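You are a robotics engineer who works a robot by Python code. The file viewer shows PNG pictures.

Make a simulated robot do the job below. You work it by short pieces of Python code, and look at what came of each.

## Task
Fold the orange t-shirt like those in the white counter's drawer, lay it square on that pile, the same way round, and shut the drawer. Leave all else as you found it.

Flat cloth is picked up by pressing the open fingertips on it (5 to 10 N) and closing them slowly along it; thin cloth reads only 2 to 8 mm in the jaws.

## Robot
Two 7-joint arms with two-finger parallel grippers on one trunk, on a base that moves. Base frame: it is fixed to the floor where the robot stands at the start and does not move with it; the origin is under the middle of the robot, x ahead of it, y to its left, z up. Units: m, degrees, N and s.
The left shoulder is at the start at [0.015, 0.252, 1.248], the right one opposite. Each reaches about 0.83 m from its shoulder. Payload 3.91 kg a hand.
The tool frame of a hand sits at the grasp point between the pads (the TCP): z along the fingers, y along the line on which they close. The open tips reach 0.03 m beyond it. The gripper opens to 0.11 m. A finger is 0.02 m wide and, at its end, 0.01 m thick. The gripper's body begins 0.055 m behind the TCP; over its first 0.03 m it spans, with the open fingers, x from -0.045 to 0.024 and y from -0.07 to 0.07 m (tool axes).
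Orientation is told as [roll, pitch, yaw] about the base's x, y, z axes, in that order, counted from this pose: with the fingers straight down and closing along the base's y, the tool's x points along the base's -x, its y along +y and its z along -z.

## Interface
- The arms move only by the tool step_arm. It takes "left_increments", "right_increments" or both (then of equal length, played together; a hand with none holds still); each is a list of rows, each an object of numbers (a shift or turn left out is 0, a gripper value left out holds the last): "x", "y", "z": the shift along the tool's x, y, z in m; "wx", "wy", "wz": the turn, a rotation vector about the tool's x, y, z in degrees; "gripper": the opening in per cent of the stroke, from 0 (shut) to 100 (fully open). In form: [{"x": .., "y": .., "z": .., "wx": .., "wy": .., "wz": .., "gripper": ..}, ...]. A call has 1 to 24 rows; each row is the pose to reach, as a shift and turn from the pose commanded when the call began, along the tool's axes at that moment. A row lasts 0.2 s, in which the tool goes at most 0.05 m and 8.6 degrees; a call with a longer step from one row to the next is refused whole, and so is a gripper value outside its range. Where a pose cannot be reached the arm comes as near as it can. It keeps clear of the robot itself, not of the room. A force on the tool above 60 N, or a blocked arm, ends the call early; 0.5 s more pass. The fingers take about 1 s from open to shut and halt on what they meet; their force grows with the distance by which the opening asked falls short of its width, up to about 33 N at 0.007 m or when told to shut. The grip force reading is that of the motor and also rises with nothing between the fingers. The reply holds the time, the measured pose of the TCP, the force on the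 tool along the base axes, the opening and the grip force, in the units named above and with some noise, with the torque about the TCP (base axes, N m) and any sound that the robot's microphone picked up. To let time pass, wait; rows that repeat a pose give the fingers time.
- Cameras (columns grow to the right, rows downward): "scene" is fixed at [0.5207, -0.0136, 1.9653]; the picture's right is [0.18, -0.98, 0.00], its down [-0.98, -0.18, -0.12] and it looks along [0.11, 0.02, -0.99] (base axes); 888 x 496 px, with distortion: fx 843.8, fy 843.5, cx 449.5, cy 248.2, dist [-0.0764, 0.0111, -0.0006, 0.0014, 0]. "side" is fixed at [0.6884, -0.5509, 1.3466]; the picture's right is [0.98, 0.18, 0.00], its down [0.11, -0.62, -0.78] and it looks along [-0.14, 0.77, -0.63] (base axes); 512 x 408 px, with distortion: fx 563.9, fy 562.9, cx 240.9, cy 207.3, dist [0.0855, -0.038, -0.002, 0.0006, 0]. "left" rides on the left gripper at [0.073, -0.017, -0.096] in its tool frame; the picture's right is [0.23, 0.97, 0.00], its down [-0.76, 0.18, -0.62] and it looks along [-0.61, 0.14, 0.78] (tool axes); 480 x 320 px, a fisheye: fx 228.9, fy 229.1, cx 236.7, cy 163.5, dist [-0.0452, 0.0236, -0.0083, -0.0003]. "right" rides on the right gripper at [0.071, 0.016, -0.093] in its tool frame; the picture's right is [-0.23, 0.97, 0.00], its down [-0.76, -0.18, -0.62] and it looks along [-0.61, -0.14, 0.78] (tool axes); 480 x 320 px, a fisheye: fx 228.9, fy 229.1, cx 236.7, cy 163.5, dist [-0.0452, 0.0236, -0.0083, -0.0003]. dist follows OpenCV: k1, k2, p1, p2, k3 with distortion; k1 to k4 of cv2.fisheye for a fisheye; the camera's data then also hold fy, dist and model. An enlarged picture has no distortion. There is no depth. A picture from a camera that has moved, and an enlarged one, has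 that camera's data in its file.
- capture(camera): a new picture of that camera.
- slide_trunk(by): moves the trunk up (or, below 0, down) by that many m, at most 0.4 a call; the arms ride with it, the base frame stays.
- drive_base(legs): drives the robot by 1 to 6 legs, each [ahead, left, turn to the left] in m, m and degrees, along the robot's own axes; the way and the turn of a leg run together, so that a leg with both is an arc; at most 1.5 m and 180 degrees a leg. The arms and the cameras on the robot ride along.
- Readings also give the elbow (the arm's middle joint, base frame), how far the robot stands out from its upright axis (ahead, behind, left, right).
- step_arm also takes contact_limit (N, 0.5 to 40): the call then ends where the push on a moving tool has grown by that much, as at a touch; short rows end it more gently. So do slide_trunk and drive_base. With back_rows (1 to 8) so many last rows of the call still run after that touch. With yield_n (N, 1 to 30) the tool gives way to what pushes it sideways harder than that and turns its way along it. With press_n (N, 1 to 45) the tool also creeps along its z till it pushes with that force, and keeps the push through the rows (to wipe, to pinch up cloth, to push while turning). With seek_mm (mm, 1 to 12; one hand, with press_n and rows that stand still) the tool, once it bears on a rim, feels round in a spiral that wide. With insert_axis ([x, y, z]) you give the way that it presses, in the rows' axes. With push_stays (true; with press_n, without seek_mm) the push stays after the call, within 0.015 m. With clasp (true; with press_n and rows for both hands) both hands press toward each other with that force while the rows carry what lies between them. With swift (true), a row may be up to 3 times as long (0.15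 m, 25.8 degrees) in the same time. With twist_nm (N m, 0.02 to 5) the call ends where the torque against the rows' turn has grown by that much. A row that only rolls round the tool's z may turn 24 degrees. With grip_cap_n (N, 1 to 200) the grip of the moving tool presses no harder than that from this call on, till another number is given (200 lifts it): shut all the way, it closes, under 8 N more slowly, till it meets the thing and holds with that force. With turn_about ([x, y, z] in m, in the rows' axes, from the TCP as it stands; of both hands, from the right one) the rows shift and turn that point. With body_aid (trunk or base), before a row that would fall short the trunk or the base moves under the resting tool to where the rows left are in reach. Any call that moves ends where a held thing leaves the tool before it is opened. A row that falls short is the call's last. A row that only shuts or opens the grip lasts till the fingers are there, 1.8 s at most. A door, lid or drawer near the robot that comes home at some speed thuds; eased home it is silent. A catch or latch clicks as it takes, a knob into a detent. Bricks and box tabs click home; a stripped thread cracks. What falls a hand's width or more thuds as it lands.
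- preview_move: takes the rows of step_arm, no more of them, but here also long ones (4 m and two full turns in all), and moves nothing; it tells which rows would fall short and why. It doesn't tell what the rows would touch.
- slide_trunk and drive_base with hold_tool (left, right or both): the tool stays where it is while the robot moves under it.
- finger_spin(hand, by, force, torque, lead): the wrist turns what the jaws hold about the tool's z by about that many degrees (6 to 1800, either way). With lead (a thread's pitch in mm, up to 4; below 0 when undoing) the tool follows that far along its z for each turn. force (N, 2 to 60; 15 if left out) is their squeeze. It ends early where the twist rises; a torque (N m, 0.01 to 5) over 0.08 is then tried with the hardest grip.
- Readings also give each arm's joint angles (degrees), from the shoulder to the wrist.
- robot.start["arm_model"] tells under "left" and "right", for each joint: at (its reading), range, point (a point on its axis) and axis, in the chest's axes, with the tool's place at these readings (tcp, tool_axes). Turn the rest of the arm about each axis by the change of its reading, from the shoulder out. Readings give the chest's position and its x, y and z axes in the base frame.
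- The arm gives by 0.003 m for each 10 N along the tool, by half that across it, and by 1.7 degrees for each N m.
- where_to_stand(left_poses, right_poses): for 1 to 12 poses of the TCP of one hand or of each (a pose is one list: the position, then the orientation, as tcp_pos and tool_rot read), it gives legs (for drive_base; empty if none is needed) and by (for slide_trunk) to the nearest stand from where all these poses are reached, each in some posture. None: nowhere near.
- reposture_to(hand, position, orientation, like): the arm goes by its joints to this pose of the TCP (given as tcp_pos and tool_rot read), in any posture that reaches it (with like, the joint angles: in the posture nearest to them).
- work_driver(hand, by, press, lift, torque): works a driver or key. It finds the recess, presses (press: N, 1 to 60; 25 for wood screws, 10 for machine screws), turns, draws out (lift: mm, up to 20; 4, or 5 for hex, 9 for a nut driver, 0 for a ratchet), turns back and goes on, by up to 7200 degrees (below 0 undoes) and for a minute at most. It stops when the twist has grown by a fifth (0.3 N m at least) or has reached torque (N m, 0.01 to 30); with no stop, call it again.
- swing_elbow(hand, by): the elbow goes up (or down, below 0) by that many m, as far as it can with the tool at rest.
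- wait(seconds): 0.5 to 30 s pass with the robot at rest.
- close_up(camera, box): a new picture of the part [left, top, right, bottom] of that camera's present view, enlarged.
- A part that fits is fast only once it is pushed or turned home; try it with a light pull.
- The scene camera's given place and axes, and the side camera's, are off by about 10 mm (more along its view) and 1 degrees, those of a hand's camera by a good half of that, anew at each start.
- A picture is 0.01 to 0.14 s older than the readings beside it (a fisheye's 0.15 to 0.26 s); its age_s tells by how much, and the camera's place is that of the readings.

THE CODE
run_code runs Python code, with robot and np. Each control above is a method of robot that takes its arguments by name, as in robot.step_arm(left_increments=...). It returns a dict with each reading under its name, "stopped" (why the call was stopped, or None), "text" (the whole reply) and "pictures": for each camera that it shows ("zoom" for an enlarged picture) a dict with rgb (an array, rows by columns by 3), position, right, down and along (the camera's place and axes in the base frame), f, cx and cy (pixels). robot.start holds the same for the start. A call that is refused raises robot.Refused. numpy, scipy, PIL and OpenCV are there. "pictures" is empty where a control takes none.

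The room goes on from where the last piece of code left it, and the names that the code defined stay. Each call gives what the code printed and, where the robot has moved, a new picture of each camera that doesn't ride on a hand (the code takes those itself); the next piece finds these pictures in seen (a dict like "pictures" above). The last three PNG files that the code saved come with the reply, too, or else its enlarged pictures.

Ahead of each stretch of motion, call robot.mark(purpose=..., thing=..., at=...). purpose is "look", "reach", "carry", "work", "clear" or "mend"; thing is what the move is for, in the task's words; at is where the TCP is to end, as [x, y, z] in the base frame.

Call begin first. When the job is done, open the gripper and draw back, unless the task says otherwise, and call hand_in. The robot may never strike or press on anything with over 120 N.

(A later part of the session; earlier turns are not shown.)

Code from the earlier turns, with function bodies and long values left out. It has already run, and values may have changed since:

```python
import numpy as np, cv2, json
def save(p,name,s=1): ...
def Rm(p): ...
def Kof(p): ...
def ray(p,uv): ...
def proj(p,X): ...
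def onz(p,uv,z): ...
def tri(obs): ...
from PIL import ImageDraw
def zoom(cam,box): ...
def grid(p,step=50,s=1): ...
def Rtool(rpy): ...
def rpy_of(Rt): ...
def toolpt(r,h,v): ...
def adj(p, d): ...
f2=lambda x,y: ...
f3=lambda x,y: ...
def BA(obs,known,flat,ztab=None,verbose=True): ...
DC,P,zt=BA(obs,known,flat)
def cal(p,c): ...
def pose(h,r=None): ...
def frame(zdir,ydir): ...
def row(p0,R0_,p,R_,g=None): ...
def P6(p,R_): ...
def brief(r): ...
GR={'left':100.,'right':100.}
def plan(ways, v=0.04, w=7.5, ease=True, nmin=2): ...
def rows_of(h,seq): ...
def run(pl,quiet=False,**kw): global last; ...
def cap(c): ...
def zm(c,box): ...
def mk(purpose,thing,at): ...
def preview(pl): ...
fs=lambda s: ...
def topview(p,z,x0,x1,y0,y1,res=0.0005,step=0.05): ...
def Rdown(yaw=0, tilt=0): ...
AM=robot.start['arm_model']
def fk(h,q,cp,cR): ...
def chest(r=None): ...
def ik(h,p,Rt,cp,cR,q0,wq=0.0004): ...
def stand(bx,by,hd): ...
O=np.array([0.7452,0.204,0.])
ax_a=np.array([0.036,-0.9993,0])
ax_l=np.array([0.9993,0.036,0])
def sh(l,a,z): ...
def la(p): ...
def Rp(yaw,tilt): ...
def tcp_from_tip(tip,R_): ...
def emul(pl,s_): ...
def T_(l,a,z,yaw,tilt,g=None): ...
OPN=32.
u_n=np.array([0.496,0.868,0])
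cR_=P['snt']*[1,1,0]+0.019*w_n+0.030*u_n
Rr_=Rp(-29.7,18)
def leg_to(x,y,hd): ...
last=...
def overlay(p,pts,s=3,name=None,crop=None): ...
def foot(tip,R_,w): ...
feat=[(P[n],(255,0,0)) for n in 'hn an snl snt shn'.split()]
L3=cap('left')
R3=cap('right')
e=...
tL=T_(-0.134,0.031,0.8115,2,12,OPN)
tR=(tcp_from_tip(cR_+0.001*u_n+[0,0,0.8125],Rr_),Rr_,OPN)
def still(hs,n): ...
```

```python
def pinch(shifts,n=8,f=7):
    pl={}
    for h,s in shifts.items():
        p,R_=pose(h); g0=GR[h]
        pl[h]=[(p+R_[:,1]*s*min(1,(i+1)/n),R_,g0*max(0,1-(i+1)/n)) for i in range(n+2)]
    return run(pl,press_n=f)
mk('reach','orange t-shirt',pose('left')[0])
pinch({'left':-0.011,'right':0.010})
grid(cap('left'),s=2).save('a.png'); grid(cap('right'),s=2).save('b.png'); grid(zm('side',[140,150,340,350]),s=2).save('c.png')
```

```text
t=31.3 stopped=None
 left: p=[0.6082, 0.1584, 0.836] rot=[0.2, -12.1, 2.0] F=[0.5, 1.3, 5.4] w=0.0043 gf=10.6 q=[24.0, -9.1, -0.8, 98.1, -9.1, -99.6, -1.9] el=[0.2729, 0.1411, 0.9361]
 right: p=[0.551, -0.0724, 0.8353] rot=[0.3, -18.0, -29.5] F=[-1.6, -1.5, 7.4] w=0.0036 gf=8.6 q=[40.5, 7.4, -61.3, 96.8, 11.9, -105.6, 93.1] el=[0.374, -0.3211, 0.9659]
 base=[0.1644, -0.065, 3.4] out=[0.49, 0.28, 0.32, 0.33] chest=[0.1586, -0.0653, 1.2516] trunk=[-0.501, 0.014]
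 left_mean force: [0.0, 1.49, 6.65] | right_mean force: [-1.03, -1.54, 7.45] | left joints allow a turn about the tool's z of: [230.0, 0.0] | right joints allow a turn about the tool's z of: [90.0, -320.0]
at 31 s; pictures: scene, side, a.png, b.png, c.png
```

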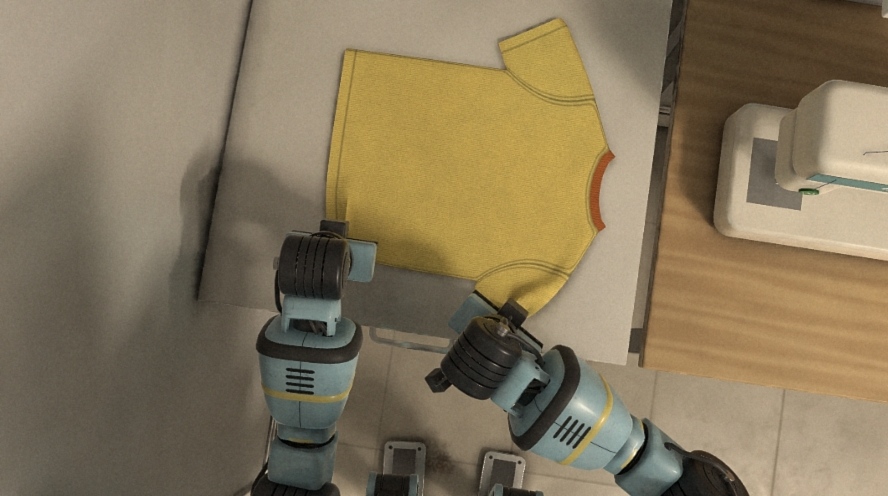

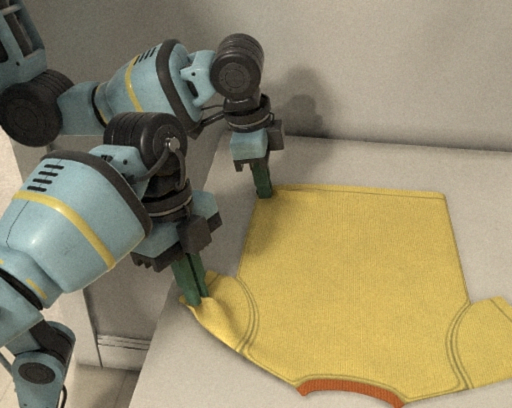

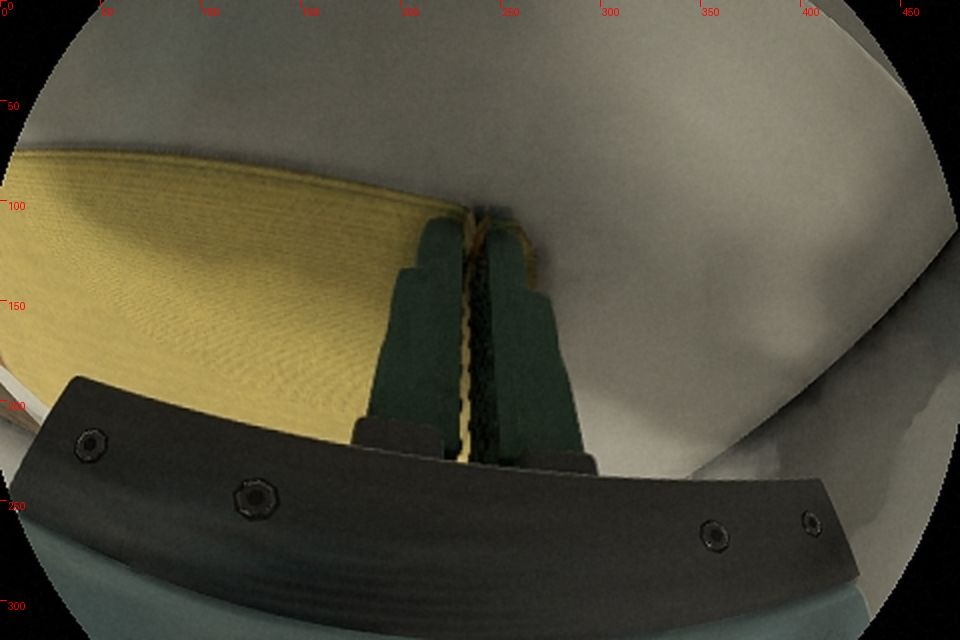

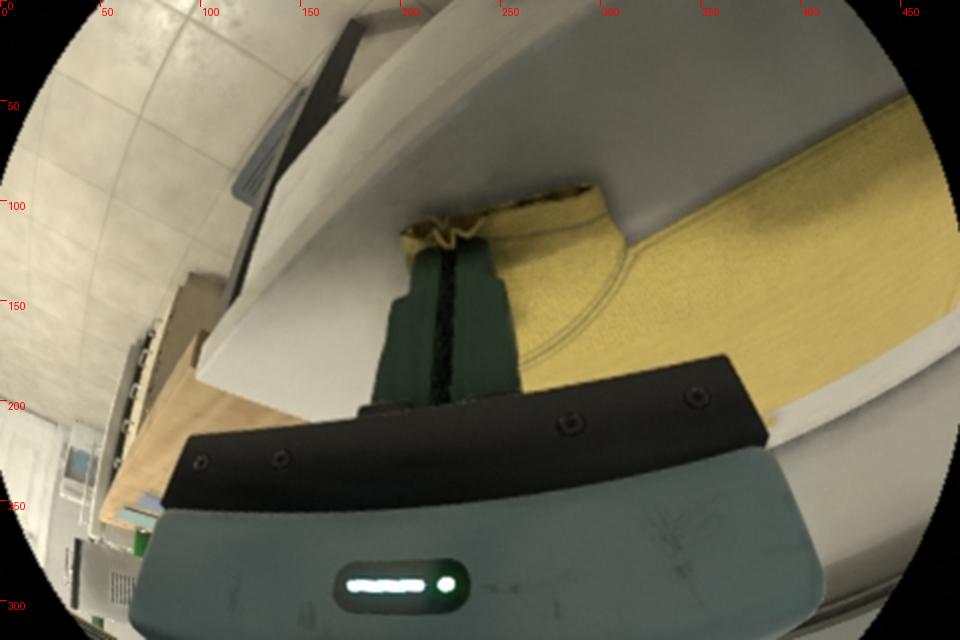

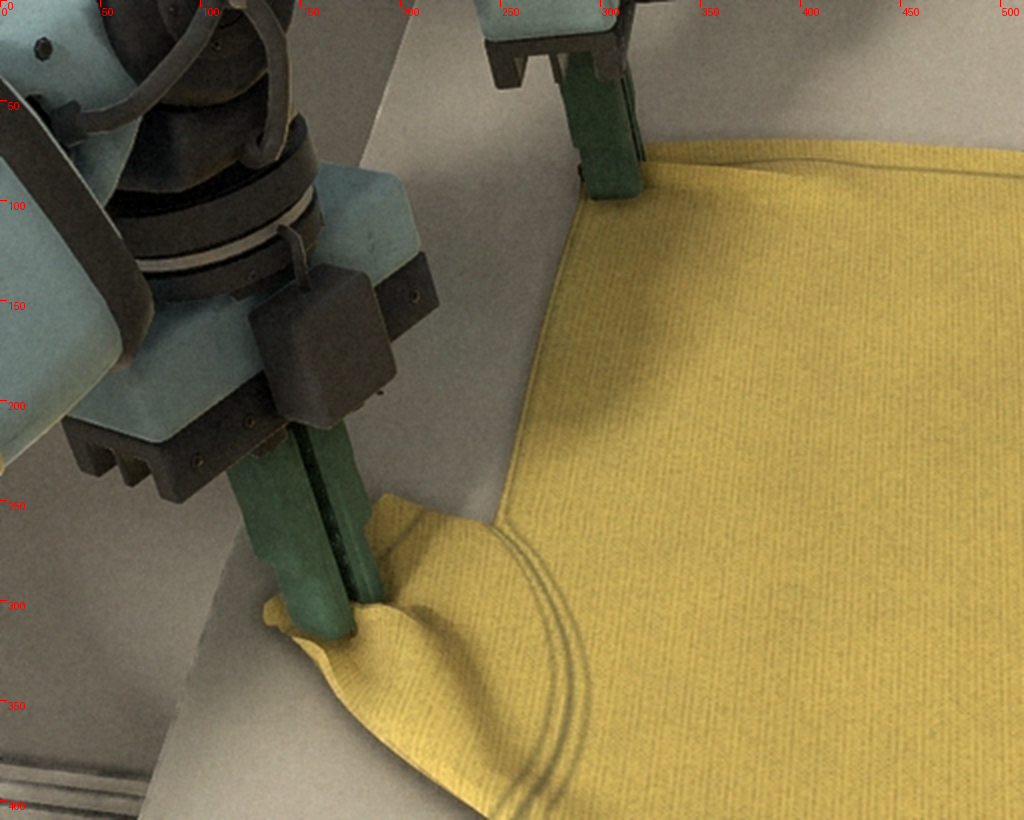

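```python
def tv(z=0.806,x0=0.48,x1=1.04,y0=-0.28,y1=0.3,name='a.png',box=(280,0,660,380),res=0.0005):
    Zs=zm('scene',box); im=topview(Zs,z,x0,x1,y0,y1,res=res); im.save(name)
    global TV; TV=lambda c,r:np.array([x1-r*res,y1-c*res,z]); return im
_=tv()
```

```text
at 31 s; pictures: a.png
```

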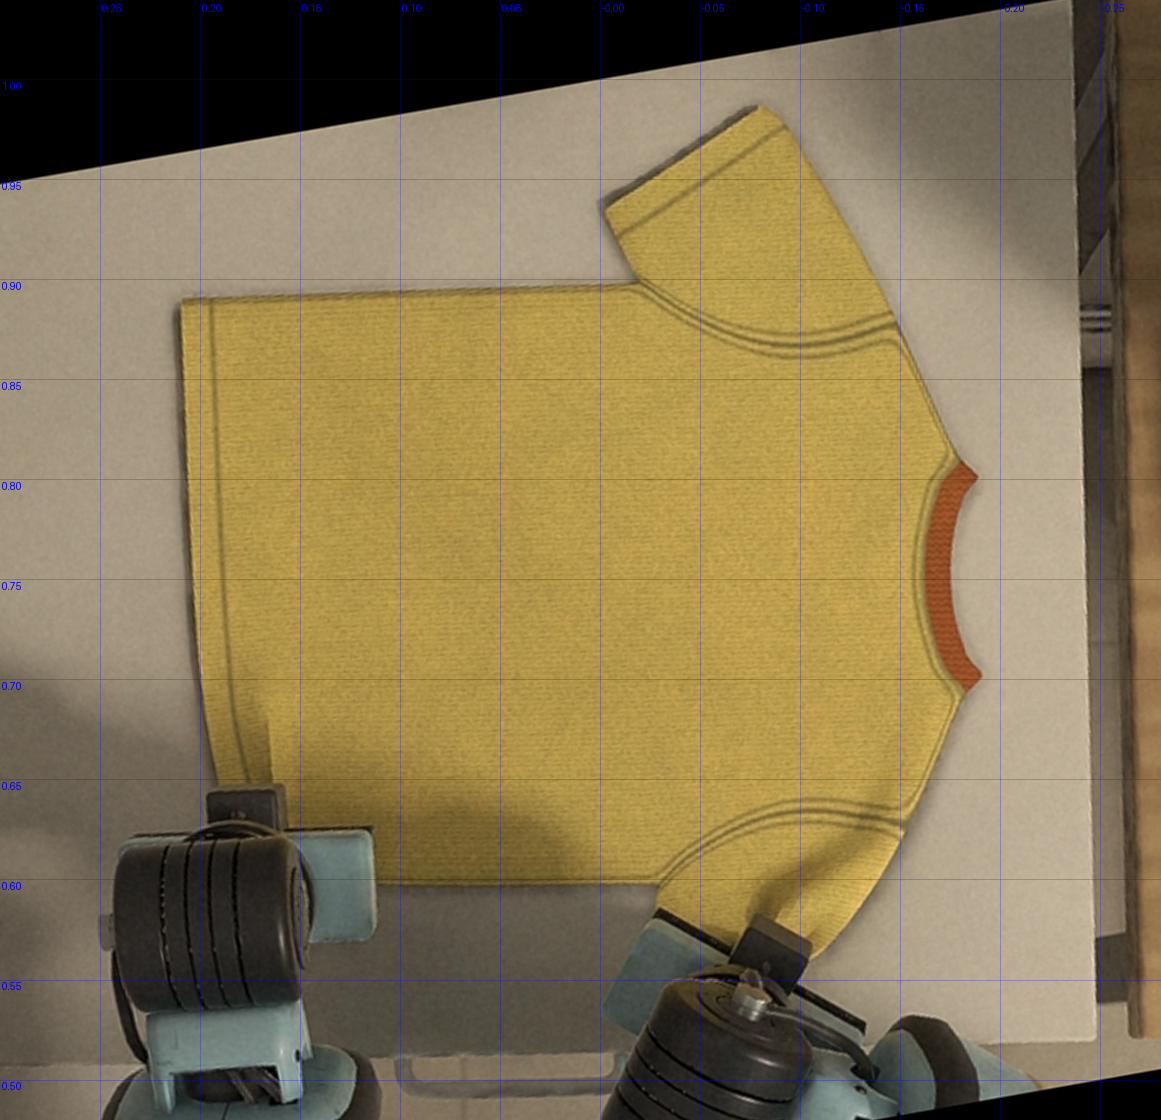

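```python
def setframe(o,yaw):
    global O,ax_a,ax_l
    O=np.array([o[0],o[1],0.]); y=np.radians(yaw); ax_a=np.array([np.sin(y),-np.cos(y),0]); ax_l=np.array([np.cos(y),np.sin(y),0])
setframe((0.7418,0.205),1.5)
def tip(h): p,R_=pose(h); return p+0.03*R_[:,2]
lL,aL=la(tip('left')); lR,aR=la(tip('right')); print(lL,aL,lR,aR)
def near_arc(ph):
    c=np.cos(np.radians(ph)); s=np.sin(np.radians(ph)); f=ph/180
    return (T_(-0.083+(lL+0.083)*c,aL,0.807+0.036*s+0.010*f,2,12-17*min(1,f*1.3),0),
            T_(-0.083+(lR+0.083)*c,aR,0.807+0.075*s+0.012*f,-29.5+50*f,18+3*f,0))
def arc_plan(fn,phs):
    w=[fn(p) for p in phs]; return {'left':[x[0] for x in w],'right':[x[1] for x in w]}
preview(arc_plan(near_arc,np.linspace(10,180,18)))
pl=arc_plan(near_arc,[4,12,22,33,44,55,66,77,88,99,110,118])
mk('work','orange t-shirt',near_arc(180)[1][0]); run(pl)
grid(cap('left'),s=2).save('a.png'); grid(cap('right'),s=2).save('b.png'); grid(zm('side',[180,130,440,390]),s=2).save('c.png')
```

```text
-0.12848669911913013 0.0429271985142941 -0.18996893248277766 0.27695033738854596
preview 18 rows: every row is in reach
t=34.2 stopped=None
 left: p=[0.6827, 0.1596, 0.8717] rot=[-0.4, 2.4, 1.9] F=[-0.4, -0.1, -0.1] w=0.0043 gf=10.9 q=[47.4, -8.7, 2.4, 69.9, -8.4, -109.0, -0.6] el=[0.388, 0.1519, 1.0021]
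 right: p=[0.7064, -0.0737, 0.907] rot=[-0.4, -19.7, 3.1] F=[-0.4, 0.1, -0.1] w=0.0036 gf=9.0 q=[60.1, 7.9, -57.2, 78.6, 28.6, -90.1, 52.4] el=[0.4591, -0.3208, 1.0439]
 base=[0.1644, -0.065, 3.4] out=[0.58, 0.28, 0.31, 0.35] chest=[0.1591, -0.0652, 1.2516] trunk=[-0.501, 0.014]
 left joints allow a turn about the tool's z of: [200.0, -50.0] | right joints allow a turn about the tool's z of: [140.0, -250.0]
at 35 s; pictures: scene, side, a.png, b.png, c.png
```

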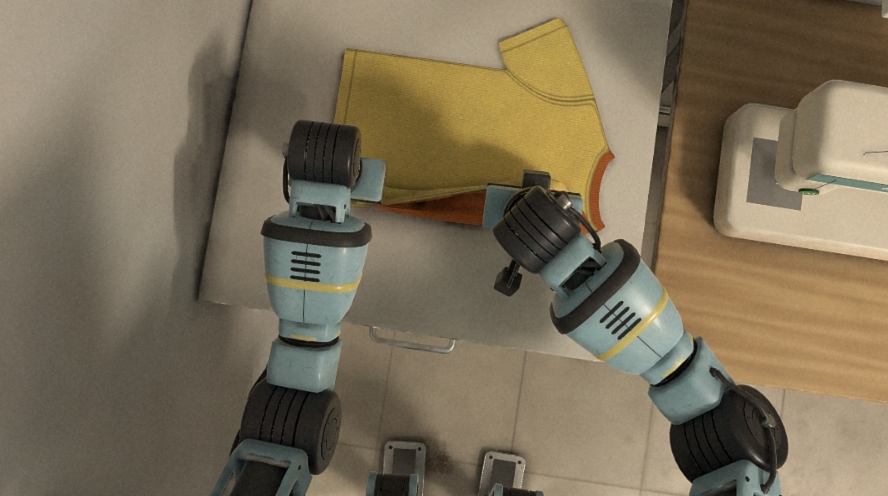

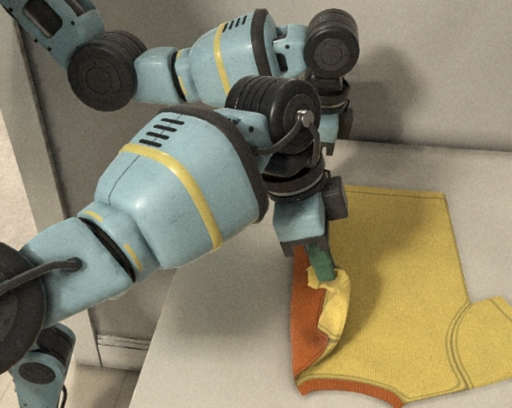

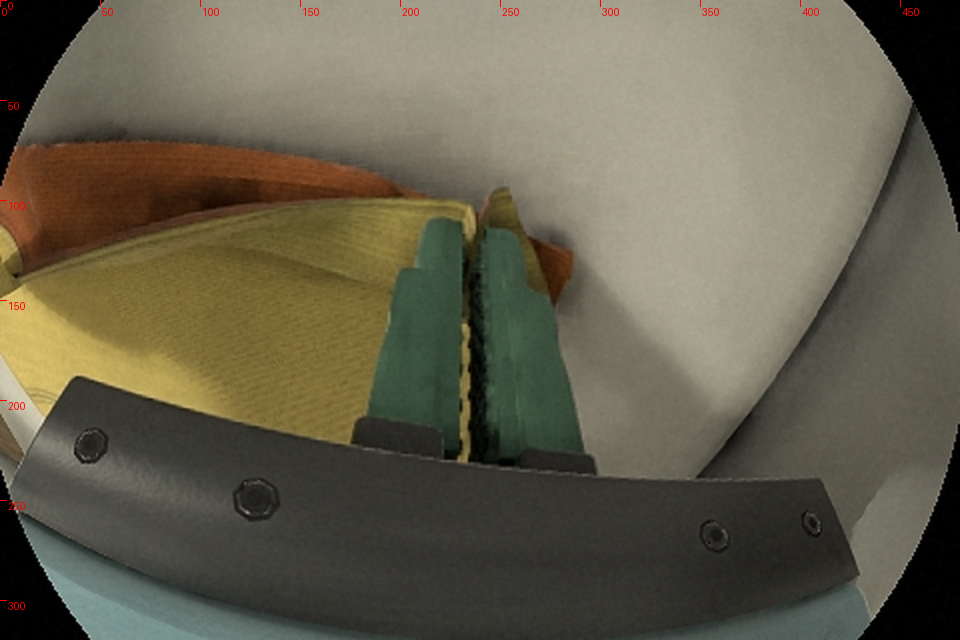

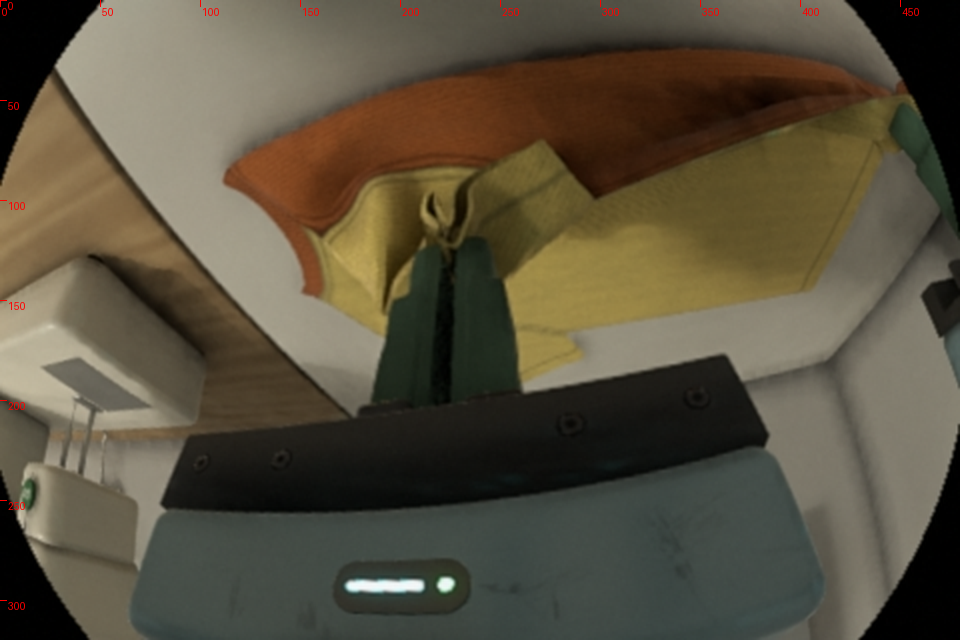

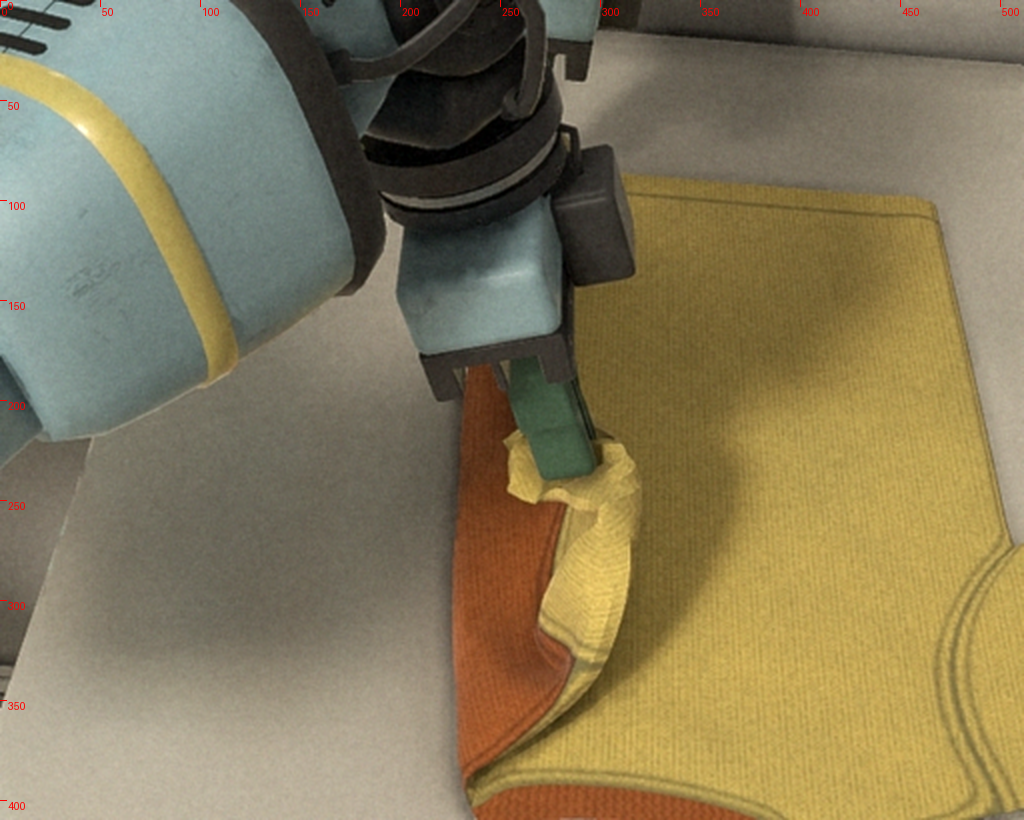

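```python
_=tv()
R4=cap('right');L4=cap('left')
def lal(X): return np.round([la(x) for x in np.atleast_2d(X)],3).tolist()
print('R fold',lal(onz(R4,[f2(226,178),f2(280,133),f2(400,88),f2(550,58),f2(700,48),f2(820,66),f2(880,92)],0.809)))
print('L fold',lal(onz(L4,[f2(30,145),f2(150,141),f2(300,156),f2(410,193),f2(573,252)],0.809)))
Zl=zm('left',[150,50,330,200]); save(Zl,'b.png',2)
Zr=zm('right',[380,20,480,120]); save(Zr,'c.png',2)
```

```text
R fold [[-0.052, 0.385], [-0.065, 0.347], [-0.069, 0.29], [-0.07, 0.229], [-0.072, 0.162], [-0.067, 0.088], [-0.056, 0.032]]
L fold [[-0.071, 0.255], [-0.073, 0.171], [-0.072, 0.105], [-0.065, 0.064], [-0.056, 0.003]]
at 35 s; pictures: a.png, b.png, c.png
```

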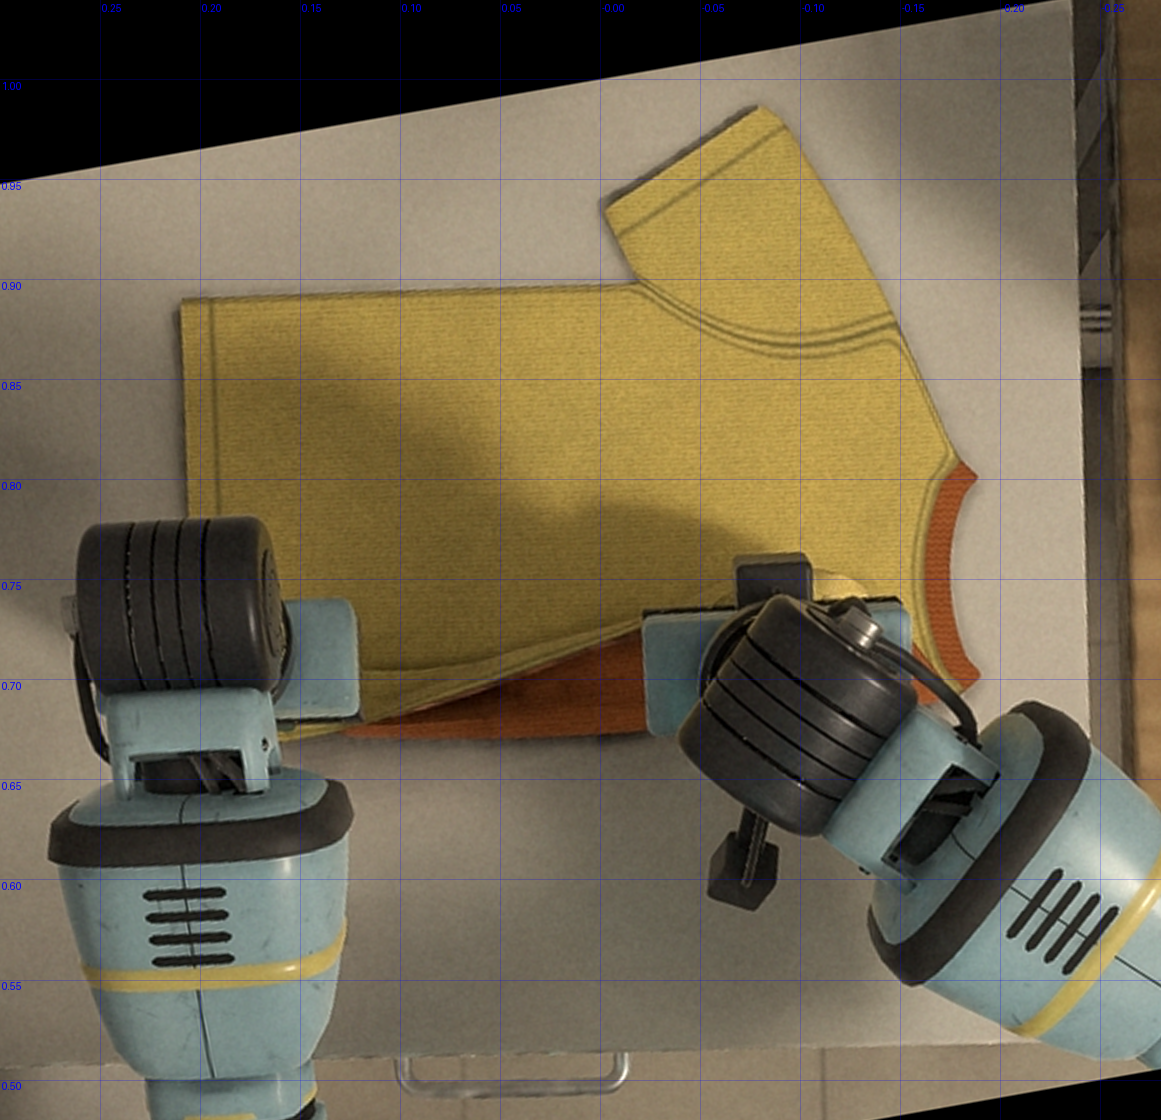

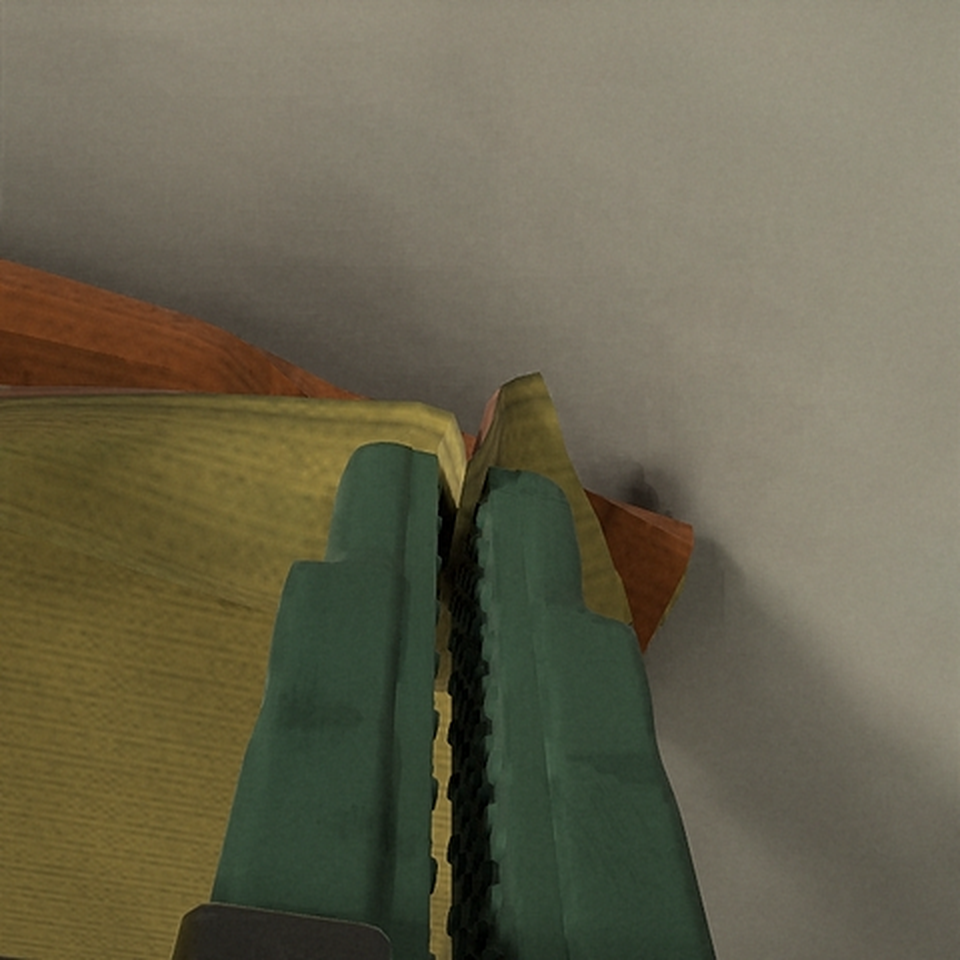

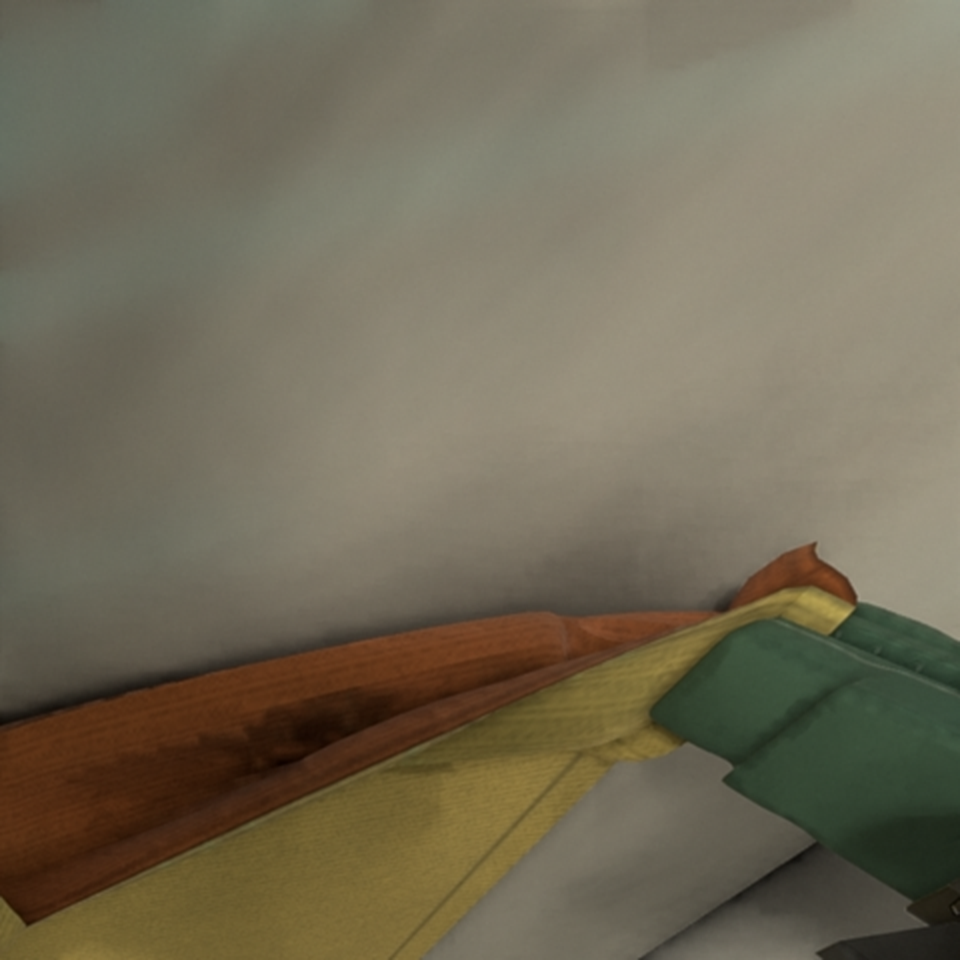

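```python
def swivel_sols(h,p,Rt,cp,cR):
    m=AM[h]; Sh=cp+cR@np.array(m['point'][1]); W=p-0.19*Rt[:,2]; d=np.linalg.norm(W-Sh); l1,l2=0.334,0.309
    if d>0.638: return None
    u=(W-Sh)/d; a_=(l1*l1-l2*l2+d*d)/(2*d); r=np.sqrt(l1*l1-a_*a_)
    dn=np.array([0,0,-1.]);dn-=u*(dn@u);dn/=np.linalg.norm(dn); sd=np.cross(u,dn)*(1 if h=='left' else -1)
    for sw in range(0,100,3):
        E=Sh+a_*u+r*(np.cos(np.radians(sw))*dn+np.sin(np.radians(sw))*sd); f=(W-E)/l2
        if np.degrees(np.arccos(f@Rt[:,2]))<113: return sw,E
    return None
for s_ in [(0.164,-0.065,3.4),(0.21,-0.075,5),(0.25,-0.085,6),(0.29,-0.095,7),(0.33,-0.10,8),(0.37,-0.10,8)]:
    print(s_)
    for h,(l_,a_,z_) in (('left',(-0.045,0.043,0.835)),('right',(0.0,0.277,0.855))):
        o=[]
        for tl in (20,10,0,-10,-20,-30,-40,-50,-60):
            p,Rt,_=T_(l_,a_,z_,2,tl); r=swivel_sols(h,p,Rt,*stand(*s_))
            o.append(f"{tl}:"+('-' if r is None else f"{r[0]}({r[1][0]:.2f},{r[1][1]:.2f},{r[1][2]:.2f})"))
        print('  ',h,' '.join(o))
```

```text
(0.164, -0.065, 3.4)
   left 20:0(0.33,0.18,0.96) 10:0(0.36,0.18,0.98) 0:0(0.39,0.18,1.01) -10:0(0.43,0.18,1.04) -20:- -30:- -40:- -50:- -60:-
   right 20:0(0.40,-0.21,1.01) 10:0(0.43,-0.20,1.04) 0:0(0.47,-0.20,1.10) -10:- -20:- -30:- -40:- -50:- -60:-
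(0.21, -0.075, 5)
   left 20:0(0.33,0.17,0.94) 10:0(0.37,0.17,0.96) 0:0(0.40,0.17,0.98) -10:0(0.43,0.17,1.00) -20:0(0.46,0.17,1.04) -30:- -40:- -50:- -60:-
   right 20:0(0.42,-0.23,0.98) 10:0(0.45,-0.22,1.00) 0:0(0.48,-0.21,1.03) -10:0(0.51,-0.20,1.08) -20:- -30:- -40:- -50:- -60:-
(0.25, -0.085, 6)
   left 20:0(0.34,0.16,0.93) 10:0(0.37,0.16,0.94) 0:0(0.40,0.16,0.96) -10:12(0.44,0.20,0.98) -20:30(0.47,0.24,1.02) -30:39(0.51,0.23,1.06) -40:- -50:- -60:-
   right 20:0(0.43,-0.24,0.96) 10:0(0.46,-0.23,0.98) 0:0(0.49,-0.22,1.00) -10:0(0.52,-0.21,1.03) -20:0(0.55,-0.21,1.08) -30:- -40:- -50:- -60:-
(0.29, -0.095, 7)
   left 20:0(0.34,0.16,0.92) 10:0(0.38,0.16,0.93) 0:0(0.41,0.16,0.94) -10:27(0.45,0.25,0.98) -20:42(0.49,0.28,1.02) -30:54(0.52,0.27,1.06) -40:66(0.55,0.25,1.09) -50:- -60:-
   right 20:0(0.45,-0.25,0.95) 10:0(0.48,-0.24,0.96) 0:0(0.50,-0.23,0.98) -10:0(0.53,-0.23,1.00) -20:6(0.56,-0.23,1.03) -30:0(0.59,-0.21,1.07) -40:- -50:- -60:-
(0.33, -0.1, 8)
   left 20:0(0.34,0.15,0.92) 10:0(0.38,0.15,0.92) 0:12(0.42,0.20,0.94) -10:36(0.46,0.28,0.98) -20:48(0.50,0.30,1.02) -30:57(0.53,0.30,1.05) -40:69(0.56,0.28,1.08) -50:90(0.60,0.25,1.11) -60:-
   right 20:0(0.47,-0.27,0.94) 10:0(0.49,-0.25,0.95) 0:0(0.52,-0.24,0.96) -10:18(0.58,-0.28,0.99) -20:27(0.61,-0.29,1.01) -30:33(0.63,-0.28,1.04) -40:39(0.65,-0.25,1.08) -50:- -60:-
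(0.37, -0.1, 8)
   left 20:0(0.34,0.15,0.91) 10:0(0.38,0.15,0.92) 0:21(0.43,0.24,0.94) -10:39(0.47,0.30,0.98) -20:51(0.51,0.33,1.01) -30:60(0.55,0.33,1.04) -40:69(0.58,0.32,1.07) -50:84(0.61,0.29,1.09) -60:-
   right 20:0(0.48,-0.28,0.93) 10:0(0.51,-0.26,0.94) 0:15(0.57,-0.30,0.96) -10:27(0.62,-0.31,0.98) -20:33(0.65,-0.31,1.00) -30:39(0.67,-0.31,1.03) -40:45(0.68,-0.29,1.05) -50:60(0.70,-0.27,1.08) -60:-
at 35 s; pictures: none, as the robot has not moved
```

```python
mk('work','orange t-shirt',near_arc(180)[1][0])
last=robot.drive_base(legs=[leg_to(0.25,-0.085,6)],hold_tool='both'); brief(last)
print(lal([tip('left'),tip('right')]))
for tl,tr in ((-25,-18),(-30,-24),(-34,-30)):
    preview(plan({'left':[T_(-0.052,aL,0.826,2,tl,0)],'right':[T_(-0.012,aR,0.845,10,tr,0)]},v=0.01,w=5))
```

```text
t=37.0 stopped=None
 left: p=[0.6828, 0.1594, 0.8716] rot=[-0.1, 2.5, 2.1] F=[0.2, -0.3, -0.1] w=0.0043 gf=10.3 q=[38.1, -8.8, 0.6, 85.1, -8.8, -115.2, -3.0] el=[0.397, 0.1392, 0.9709]
 right: p=[0.7072, -0.0736, 0.9065] rot=[-0.2, -20.0, 3.2] F=[-0.2, -0.1, -0.3] w=0.0036 gf=8.6 q=[55.0, 11.3, -59.1, 92.6, 26.2, -96.5, 60.5] el=[0.5062, -0.346, 1.022]
 base=[0.2194, -0.0777, 5.2] out=[0.53, 0.28, 0.31, 0.36] chest=[0.2175, -0.0796, 1.2516] trunk=[-0.501, 0.014]
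 cut short: leg 1
[[-0.061, 0.044], [-0.032, 0.277]]
preview 9 rows: left hand would fall short: row 3, 4, 5, 6, 7, 8, 9 (row 3: the arm would meet the robot's body; short by 0.005 m and 4.0 degrees; another posture of the arm reaches the last pose; with body_aid the robot looks for a place from which the rows are in reach)
preview 10 rows: left hand would fall short: row 3, 4, 5, 6, 7, 8, 9, 10 (row 3: the arm would meet the robot's body; short by 0.005 m and 5.0 degrees; another posture of the arm reaches the last pose; with body_aid the robot looks for a place from which the rows are in reach)
right hand would fall short: row 10 (row 10: the arm is stretched; short by 0.005 m and 4.0 degrees; the last pose is in reach with the trunk moved by -0.1 m; with body_aid the robot looks for a place from which the rows are in reach)
preview 12 rows: left hand would fall short: row 3, 4, 5, 6, 7, 8, 9, 10, 11, 12 (row 3: the arm would meet the robot's body; short by 0.004 m and 4.0 degrees; the last pose is in reach with the trunk moved by -0.05 m; with body_aid the robot looks for a place from which the rows are in reach)
right hand would fall short: row 10, 11, 12 (row 10: the arm is stretched; short by 0.004 m and 2.0 degrees; the last pose is in reach with the trunk moved by -0.15 m; with body_aid the robot looks for a place from which the rows are in reach)
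at 37 s; pictures: scene, side
```

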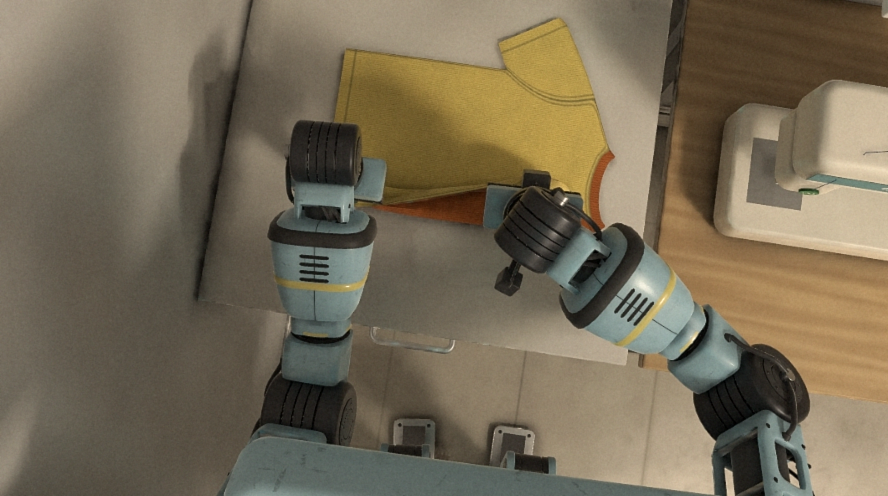

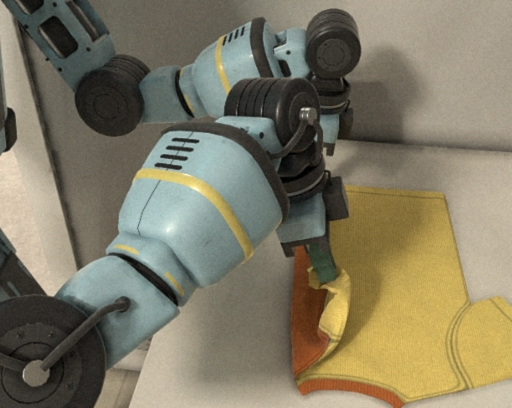

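```python
def pv(pl):
    N=len(next(iter(pl.values()))); idx=np.unique(np.linspace(0,N-1,min(N,24)).round().astype(int))
    t=robot.preview_move(**{h+'_increments':rows_of(h,[s[i] for i in idx]) for h,s in pl.items()})['text']
    return 'ok' if 'fall short' not in t else t.split('; with body_aid')[0][:170]
for yaw in (2,-12,15):
  for tl in (-8,-14,-20,-26):
    print('L',yaw,tl,pv(plan({'left':[T_(-0.05,aL,0.83,(2+yaw)/2,-3,0),T_(-0.046,aL,0.822,yaw,tl,0)]},v=0.01,w=5)))
for tr in (-12,-18,-24):
  for l_ in (-0.015,0.0):
    print('R',tr,l_,pv(plan({'right':[T_(l_,aR,0.835,10,tr,0)]},v=0.01,w=5)))
```

```text
L 2 -8 ok
L 2 -14 ok
L 2 -20 ok
L 2 -26 ok
L -12 -8 ok
L -12 -14 ok
L -12 -20 ok
L -12 -26 ok
L 15 -8 ok
L 15 -14 ok
L 15 -20 ok
L 15 -26 ok
R -12 -0.015 ok
R -12 0.0 ok
R -18 -0.015 ok
R -18 0.0 ok
R -24 -0.015 right hand would fall short: row 10 (row 10: the arm is stretched; short by 0.006 m and 4.0 degrees; the last pose is in reach with the trunk moved by -0.1 m
R -24 0.0 right hand would fall short: row 9, 10 (row 9: the arm is stretched; short by 0.007 m and 4.0 degrees; the last pose is in reach with the trunk moved by -0.15 m
at 37 s; pictures: scene, side
```

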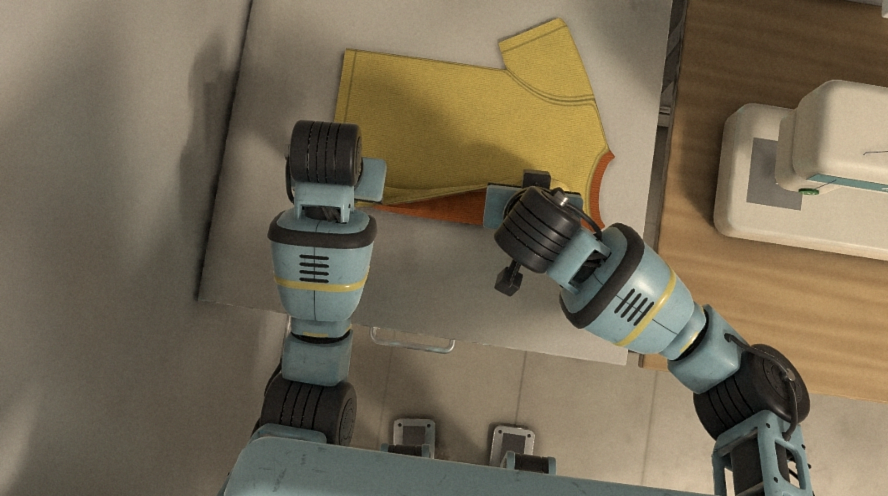

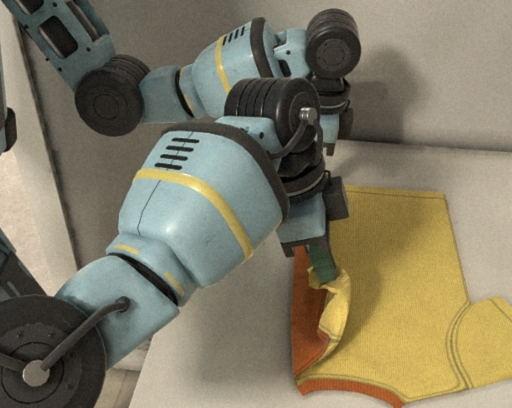

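```python
pl=plan({'left':[T_(-0.053,aL,0.83,2,-3,0),T_(-0.047,aL,0.822,2,-26,0)],'right':[T_(-0.02,aR,0.86,6,6,0),T_(-0.006,aR,0.833,10,-18,0)]},v=0.012,w=5)
if preview(pl):
    mk('work','orange t-shirt',pl['right'][-1][0]); run(pl)
    L4=cap('left');R4=cap('right')
    grid(L4,s=2).save('a.png'); grid(R4,s=2).save('b.png'); grid(zm('side',[220,150,460,400]),s=2).save('c.png')
```

```text
preview 9 rows: every row is in reach
t=39.3 stopped=None
 left: p=[0.7083, 0.1611, 0.8498] rot=[0.0, 25.8, 2.0] F=[-0.1, -0.1, 0.5] w=0.0043 gf=10.6 q=[59.8, -10.9, 14.0, 40.0, -19.5, -114.0, -4.2] el=[0.486, 0.1419, 1.059]
 right: p=[0.7507, -0.0708, 0.8628] rot=[0.2, 17.2, 10.1] F=[-0.6, 0.6, -0.1] w=0.0032 gf=8.7 q=[76.5, -15.1, -51.3, 12.3, 48.0, -92.2, 19.8] el=[0.544, -0.1929, 1.1391]
 base=[0.2195, -0.0777, 5.2] out=[0.64, 0.28, 0.32, 0.32] chest=[0.2162, -0.0797, 1.2524] trunk=[-0.501, 0.014]
 left joints allow a turn about the tool's z of: [180.0, -180.0] | right joints allow a turn about the tool's z of: [150.0, -190.0]
at 39 s; pictures: scene, side, a.png, b.png, c.png
```

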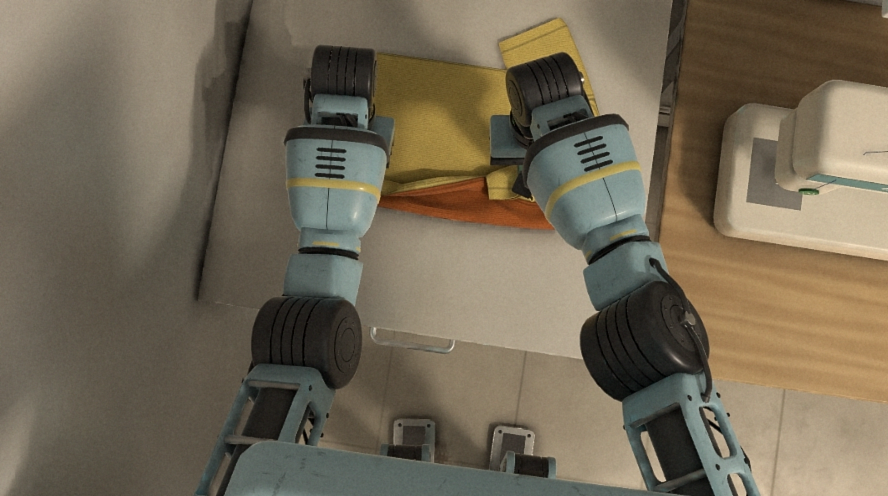

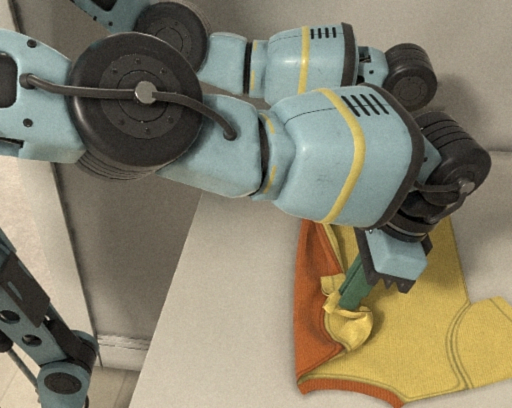

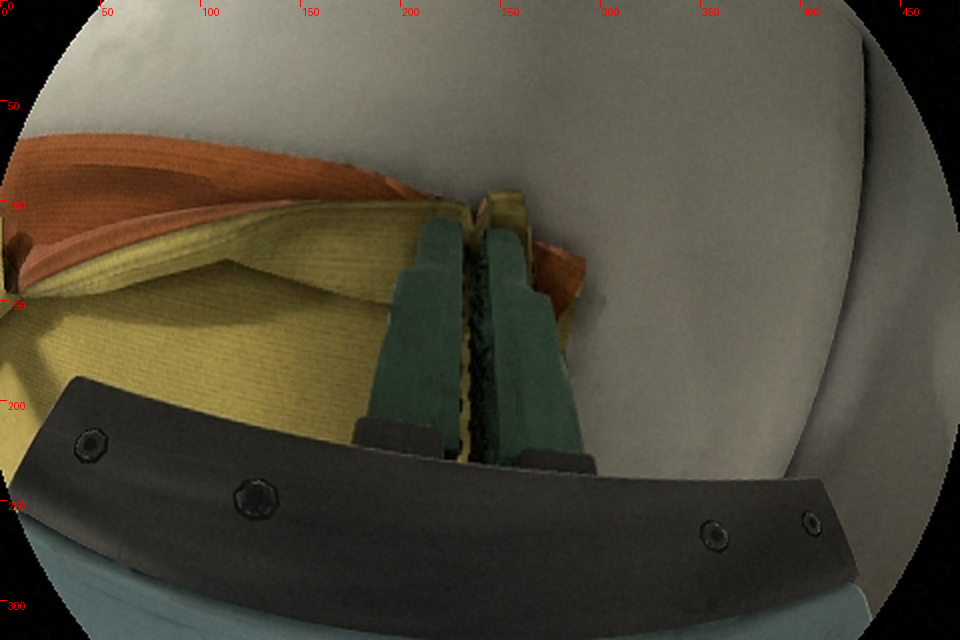

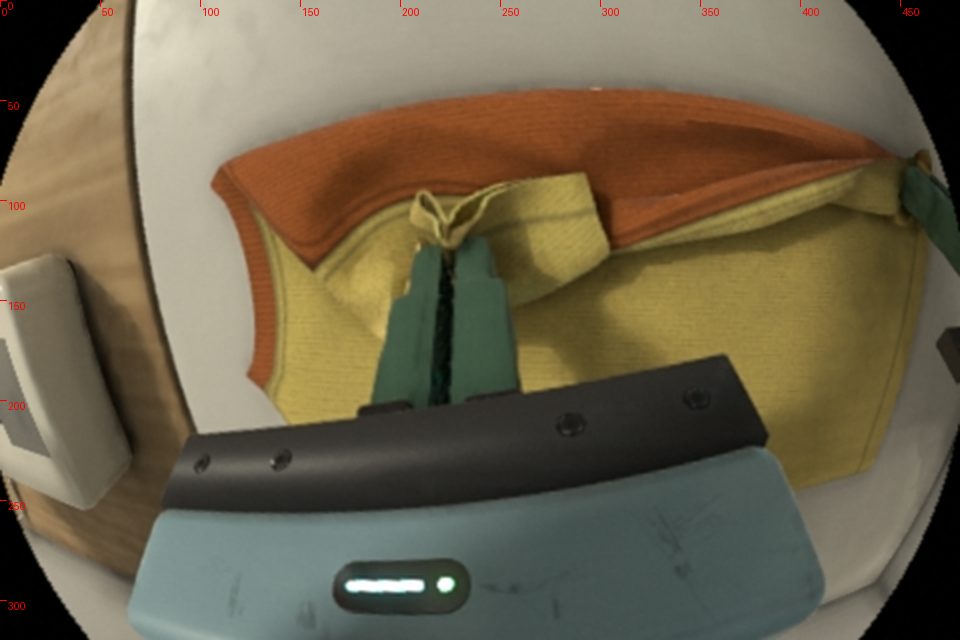

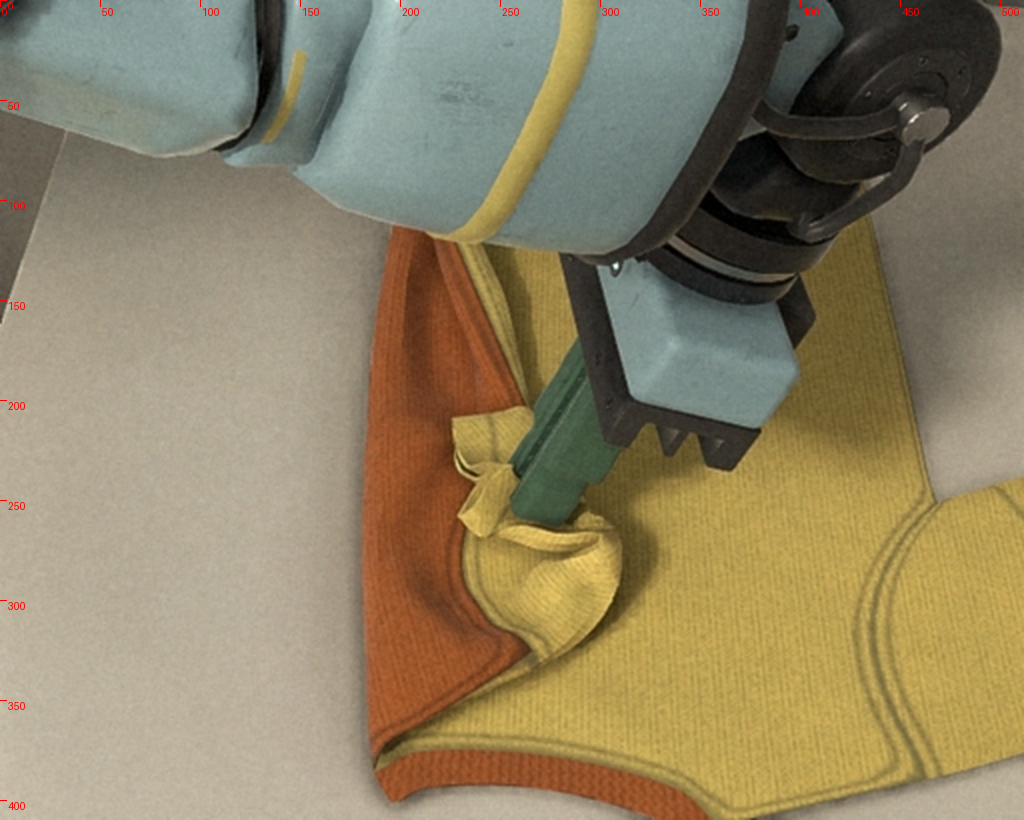

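```python
pl=plan({'right':[T_(-0.045,0.283,0.870,6,2,0),T_(-0.095,0.288,0.876,-2,12,0),T_(-0.138,0.29,0.856,-10,18,0)]},v=0.018,w=6)
if preview(pl):
    mk('mend','orange t-shirt',pl['right'][-1][0]); run(pl)
    R4=cap('right'); grid(R4,s=2).save('b.png'); grid(zm('side',[200,150,440,400]),s=2).save('c.png'); _=tv(res=0.0007)
```

```text
preview 11 rows: every row is in reach
t=42.0 stopped=None
 left: p=[0.7087, 0.1613, 0.8495] rot=[-0.1, 25.9, 1.9] F=[-0.4, -1.0, 0.4] w=0.0043 gf=10.7 q=[59.9, -10.9, 14.0, 40.5, -19.5, -114.3, -4.3] el=[0.486, 0.1421, 1.0569]
 right: p=[0.6022, -0.0863, 0.8846] rot=[-0.2, -17.8, -10.1] F=[0.0, 1.0, -0.1] w=0.0036 gf=8.4 q=[44.7, 13.2, -62.8, 108.5, 19.9, -108.2, 81.1] el=[0.4608, -0.3611, 0.983]
 base=[0.2195, -0.0777, 5.2] out=[0.64, 0.28, 0.32, 0.37] chest=[0.2171, -0.0796, 1.2519] trunk=[-0.501, 0.014]
 right joints allow a turn about the tool's z of: [110.0, -310.0]
at 42 s; pictures: scene, side, b.png, c.png, a.png
```

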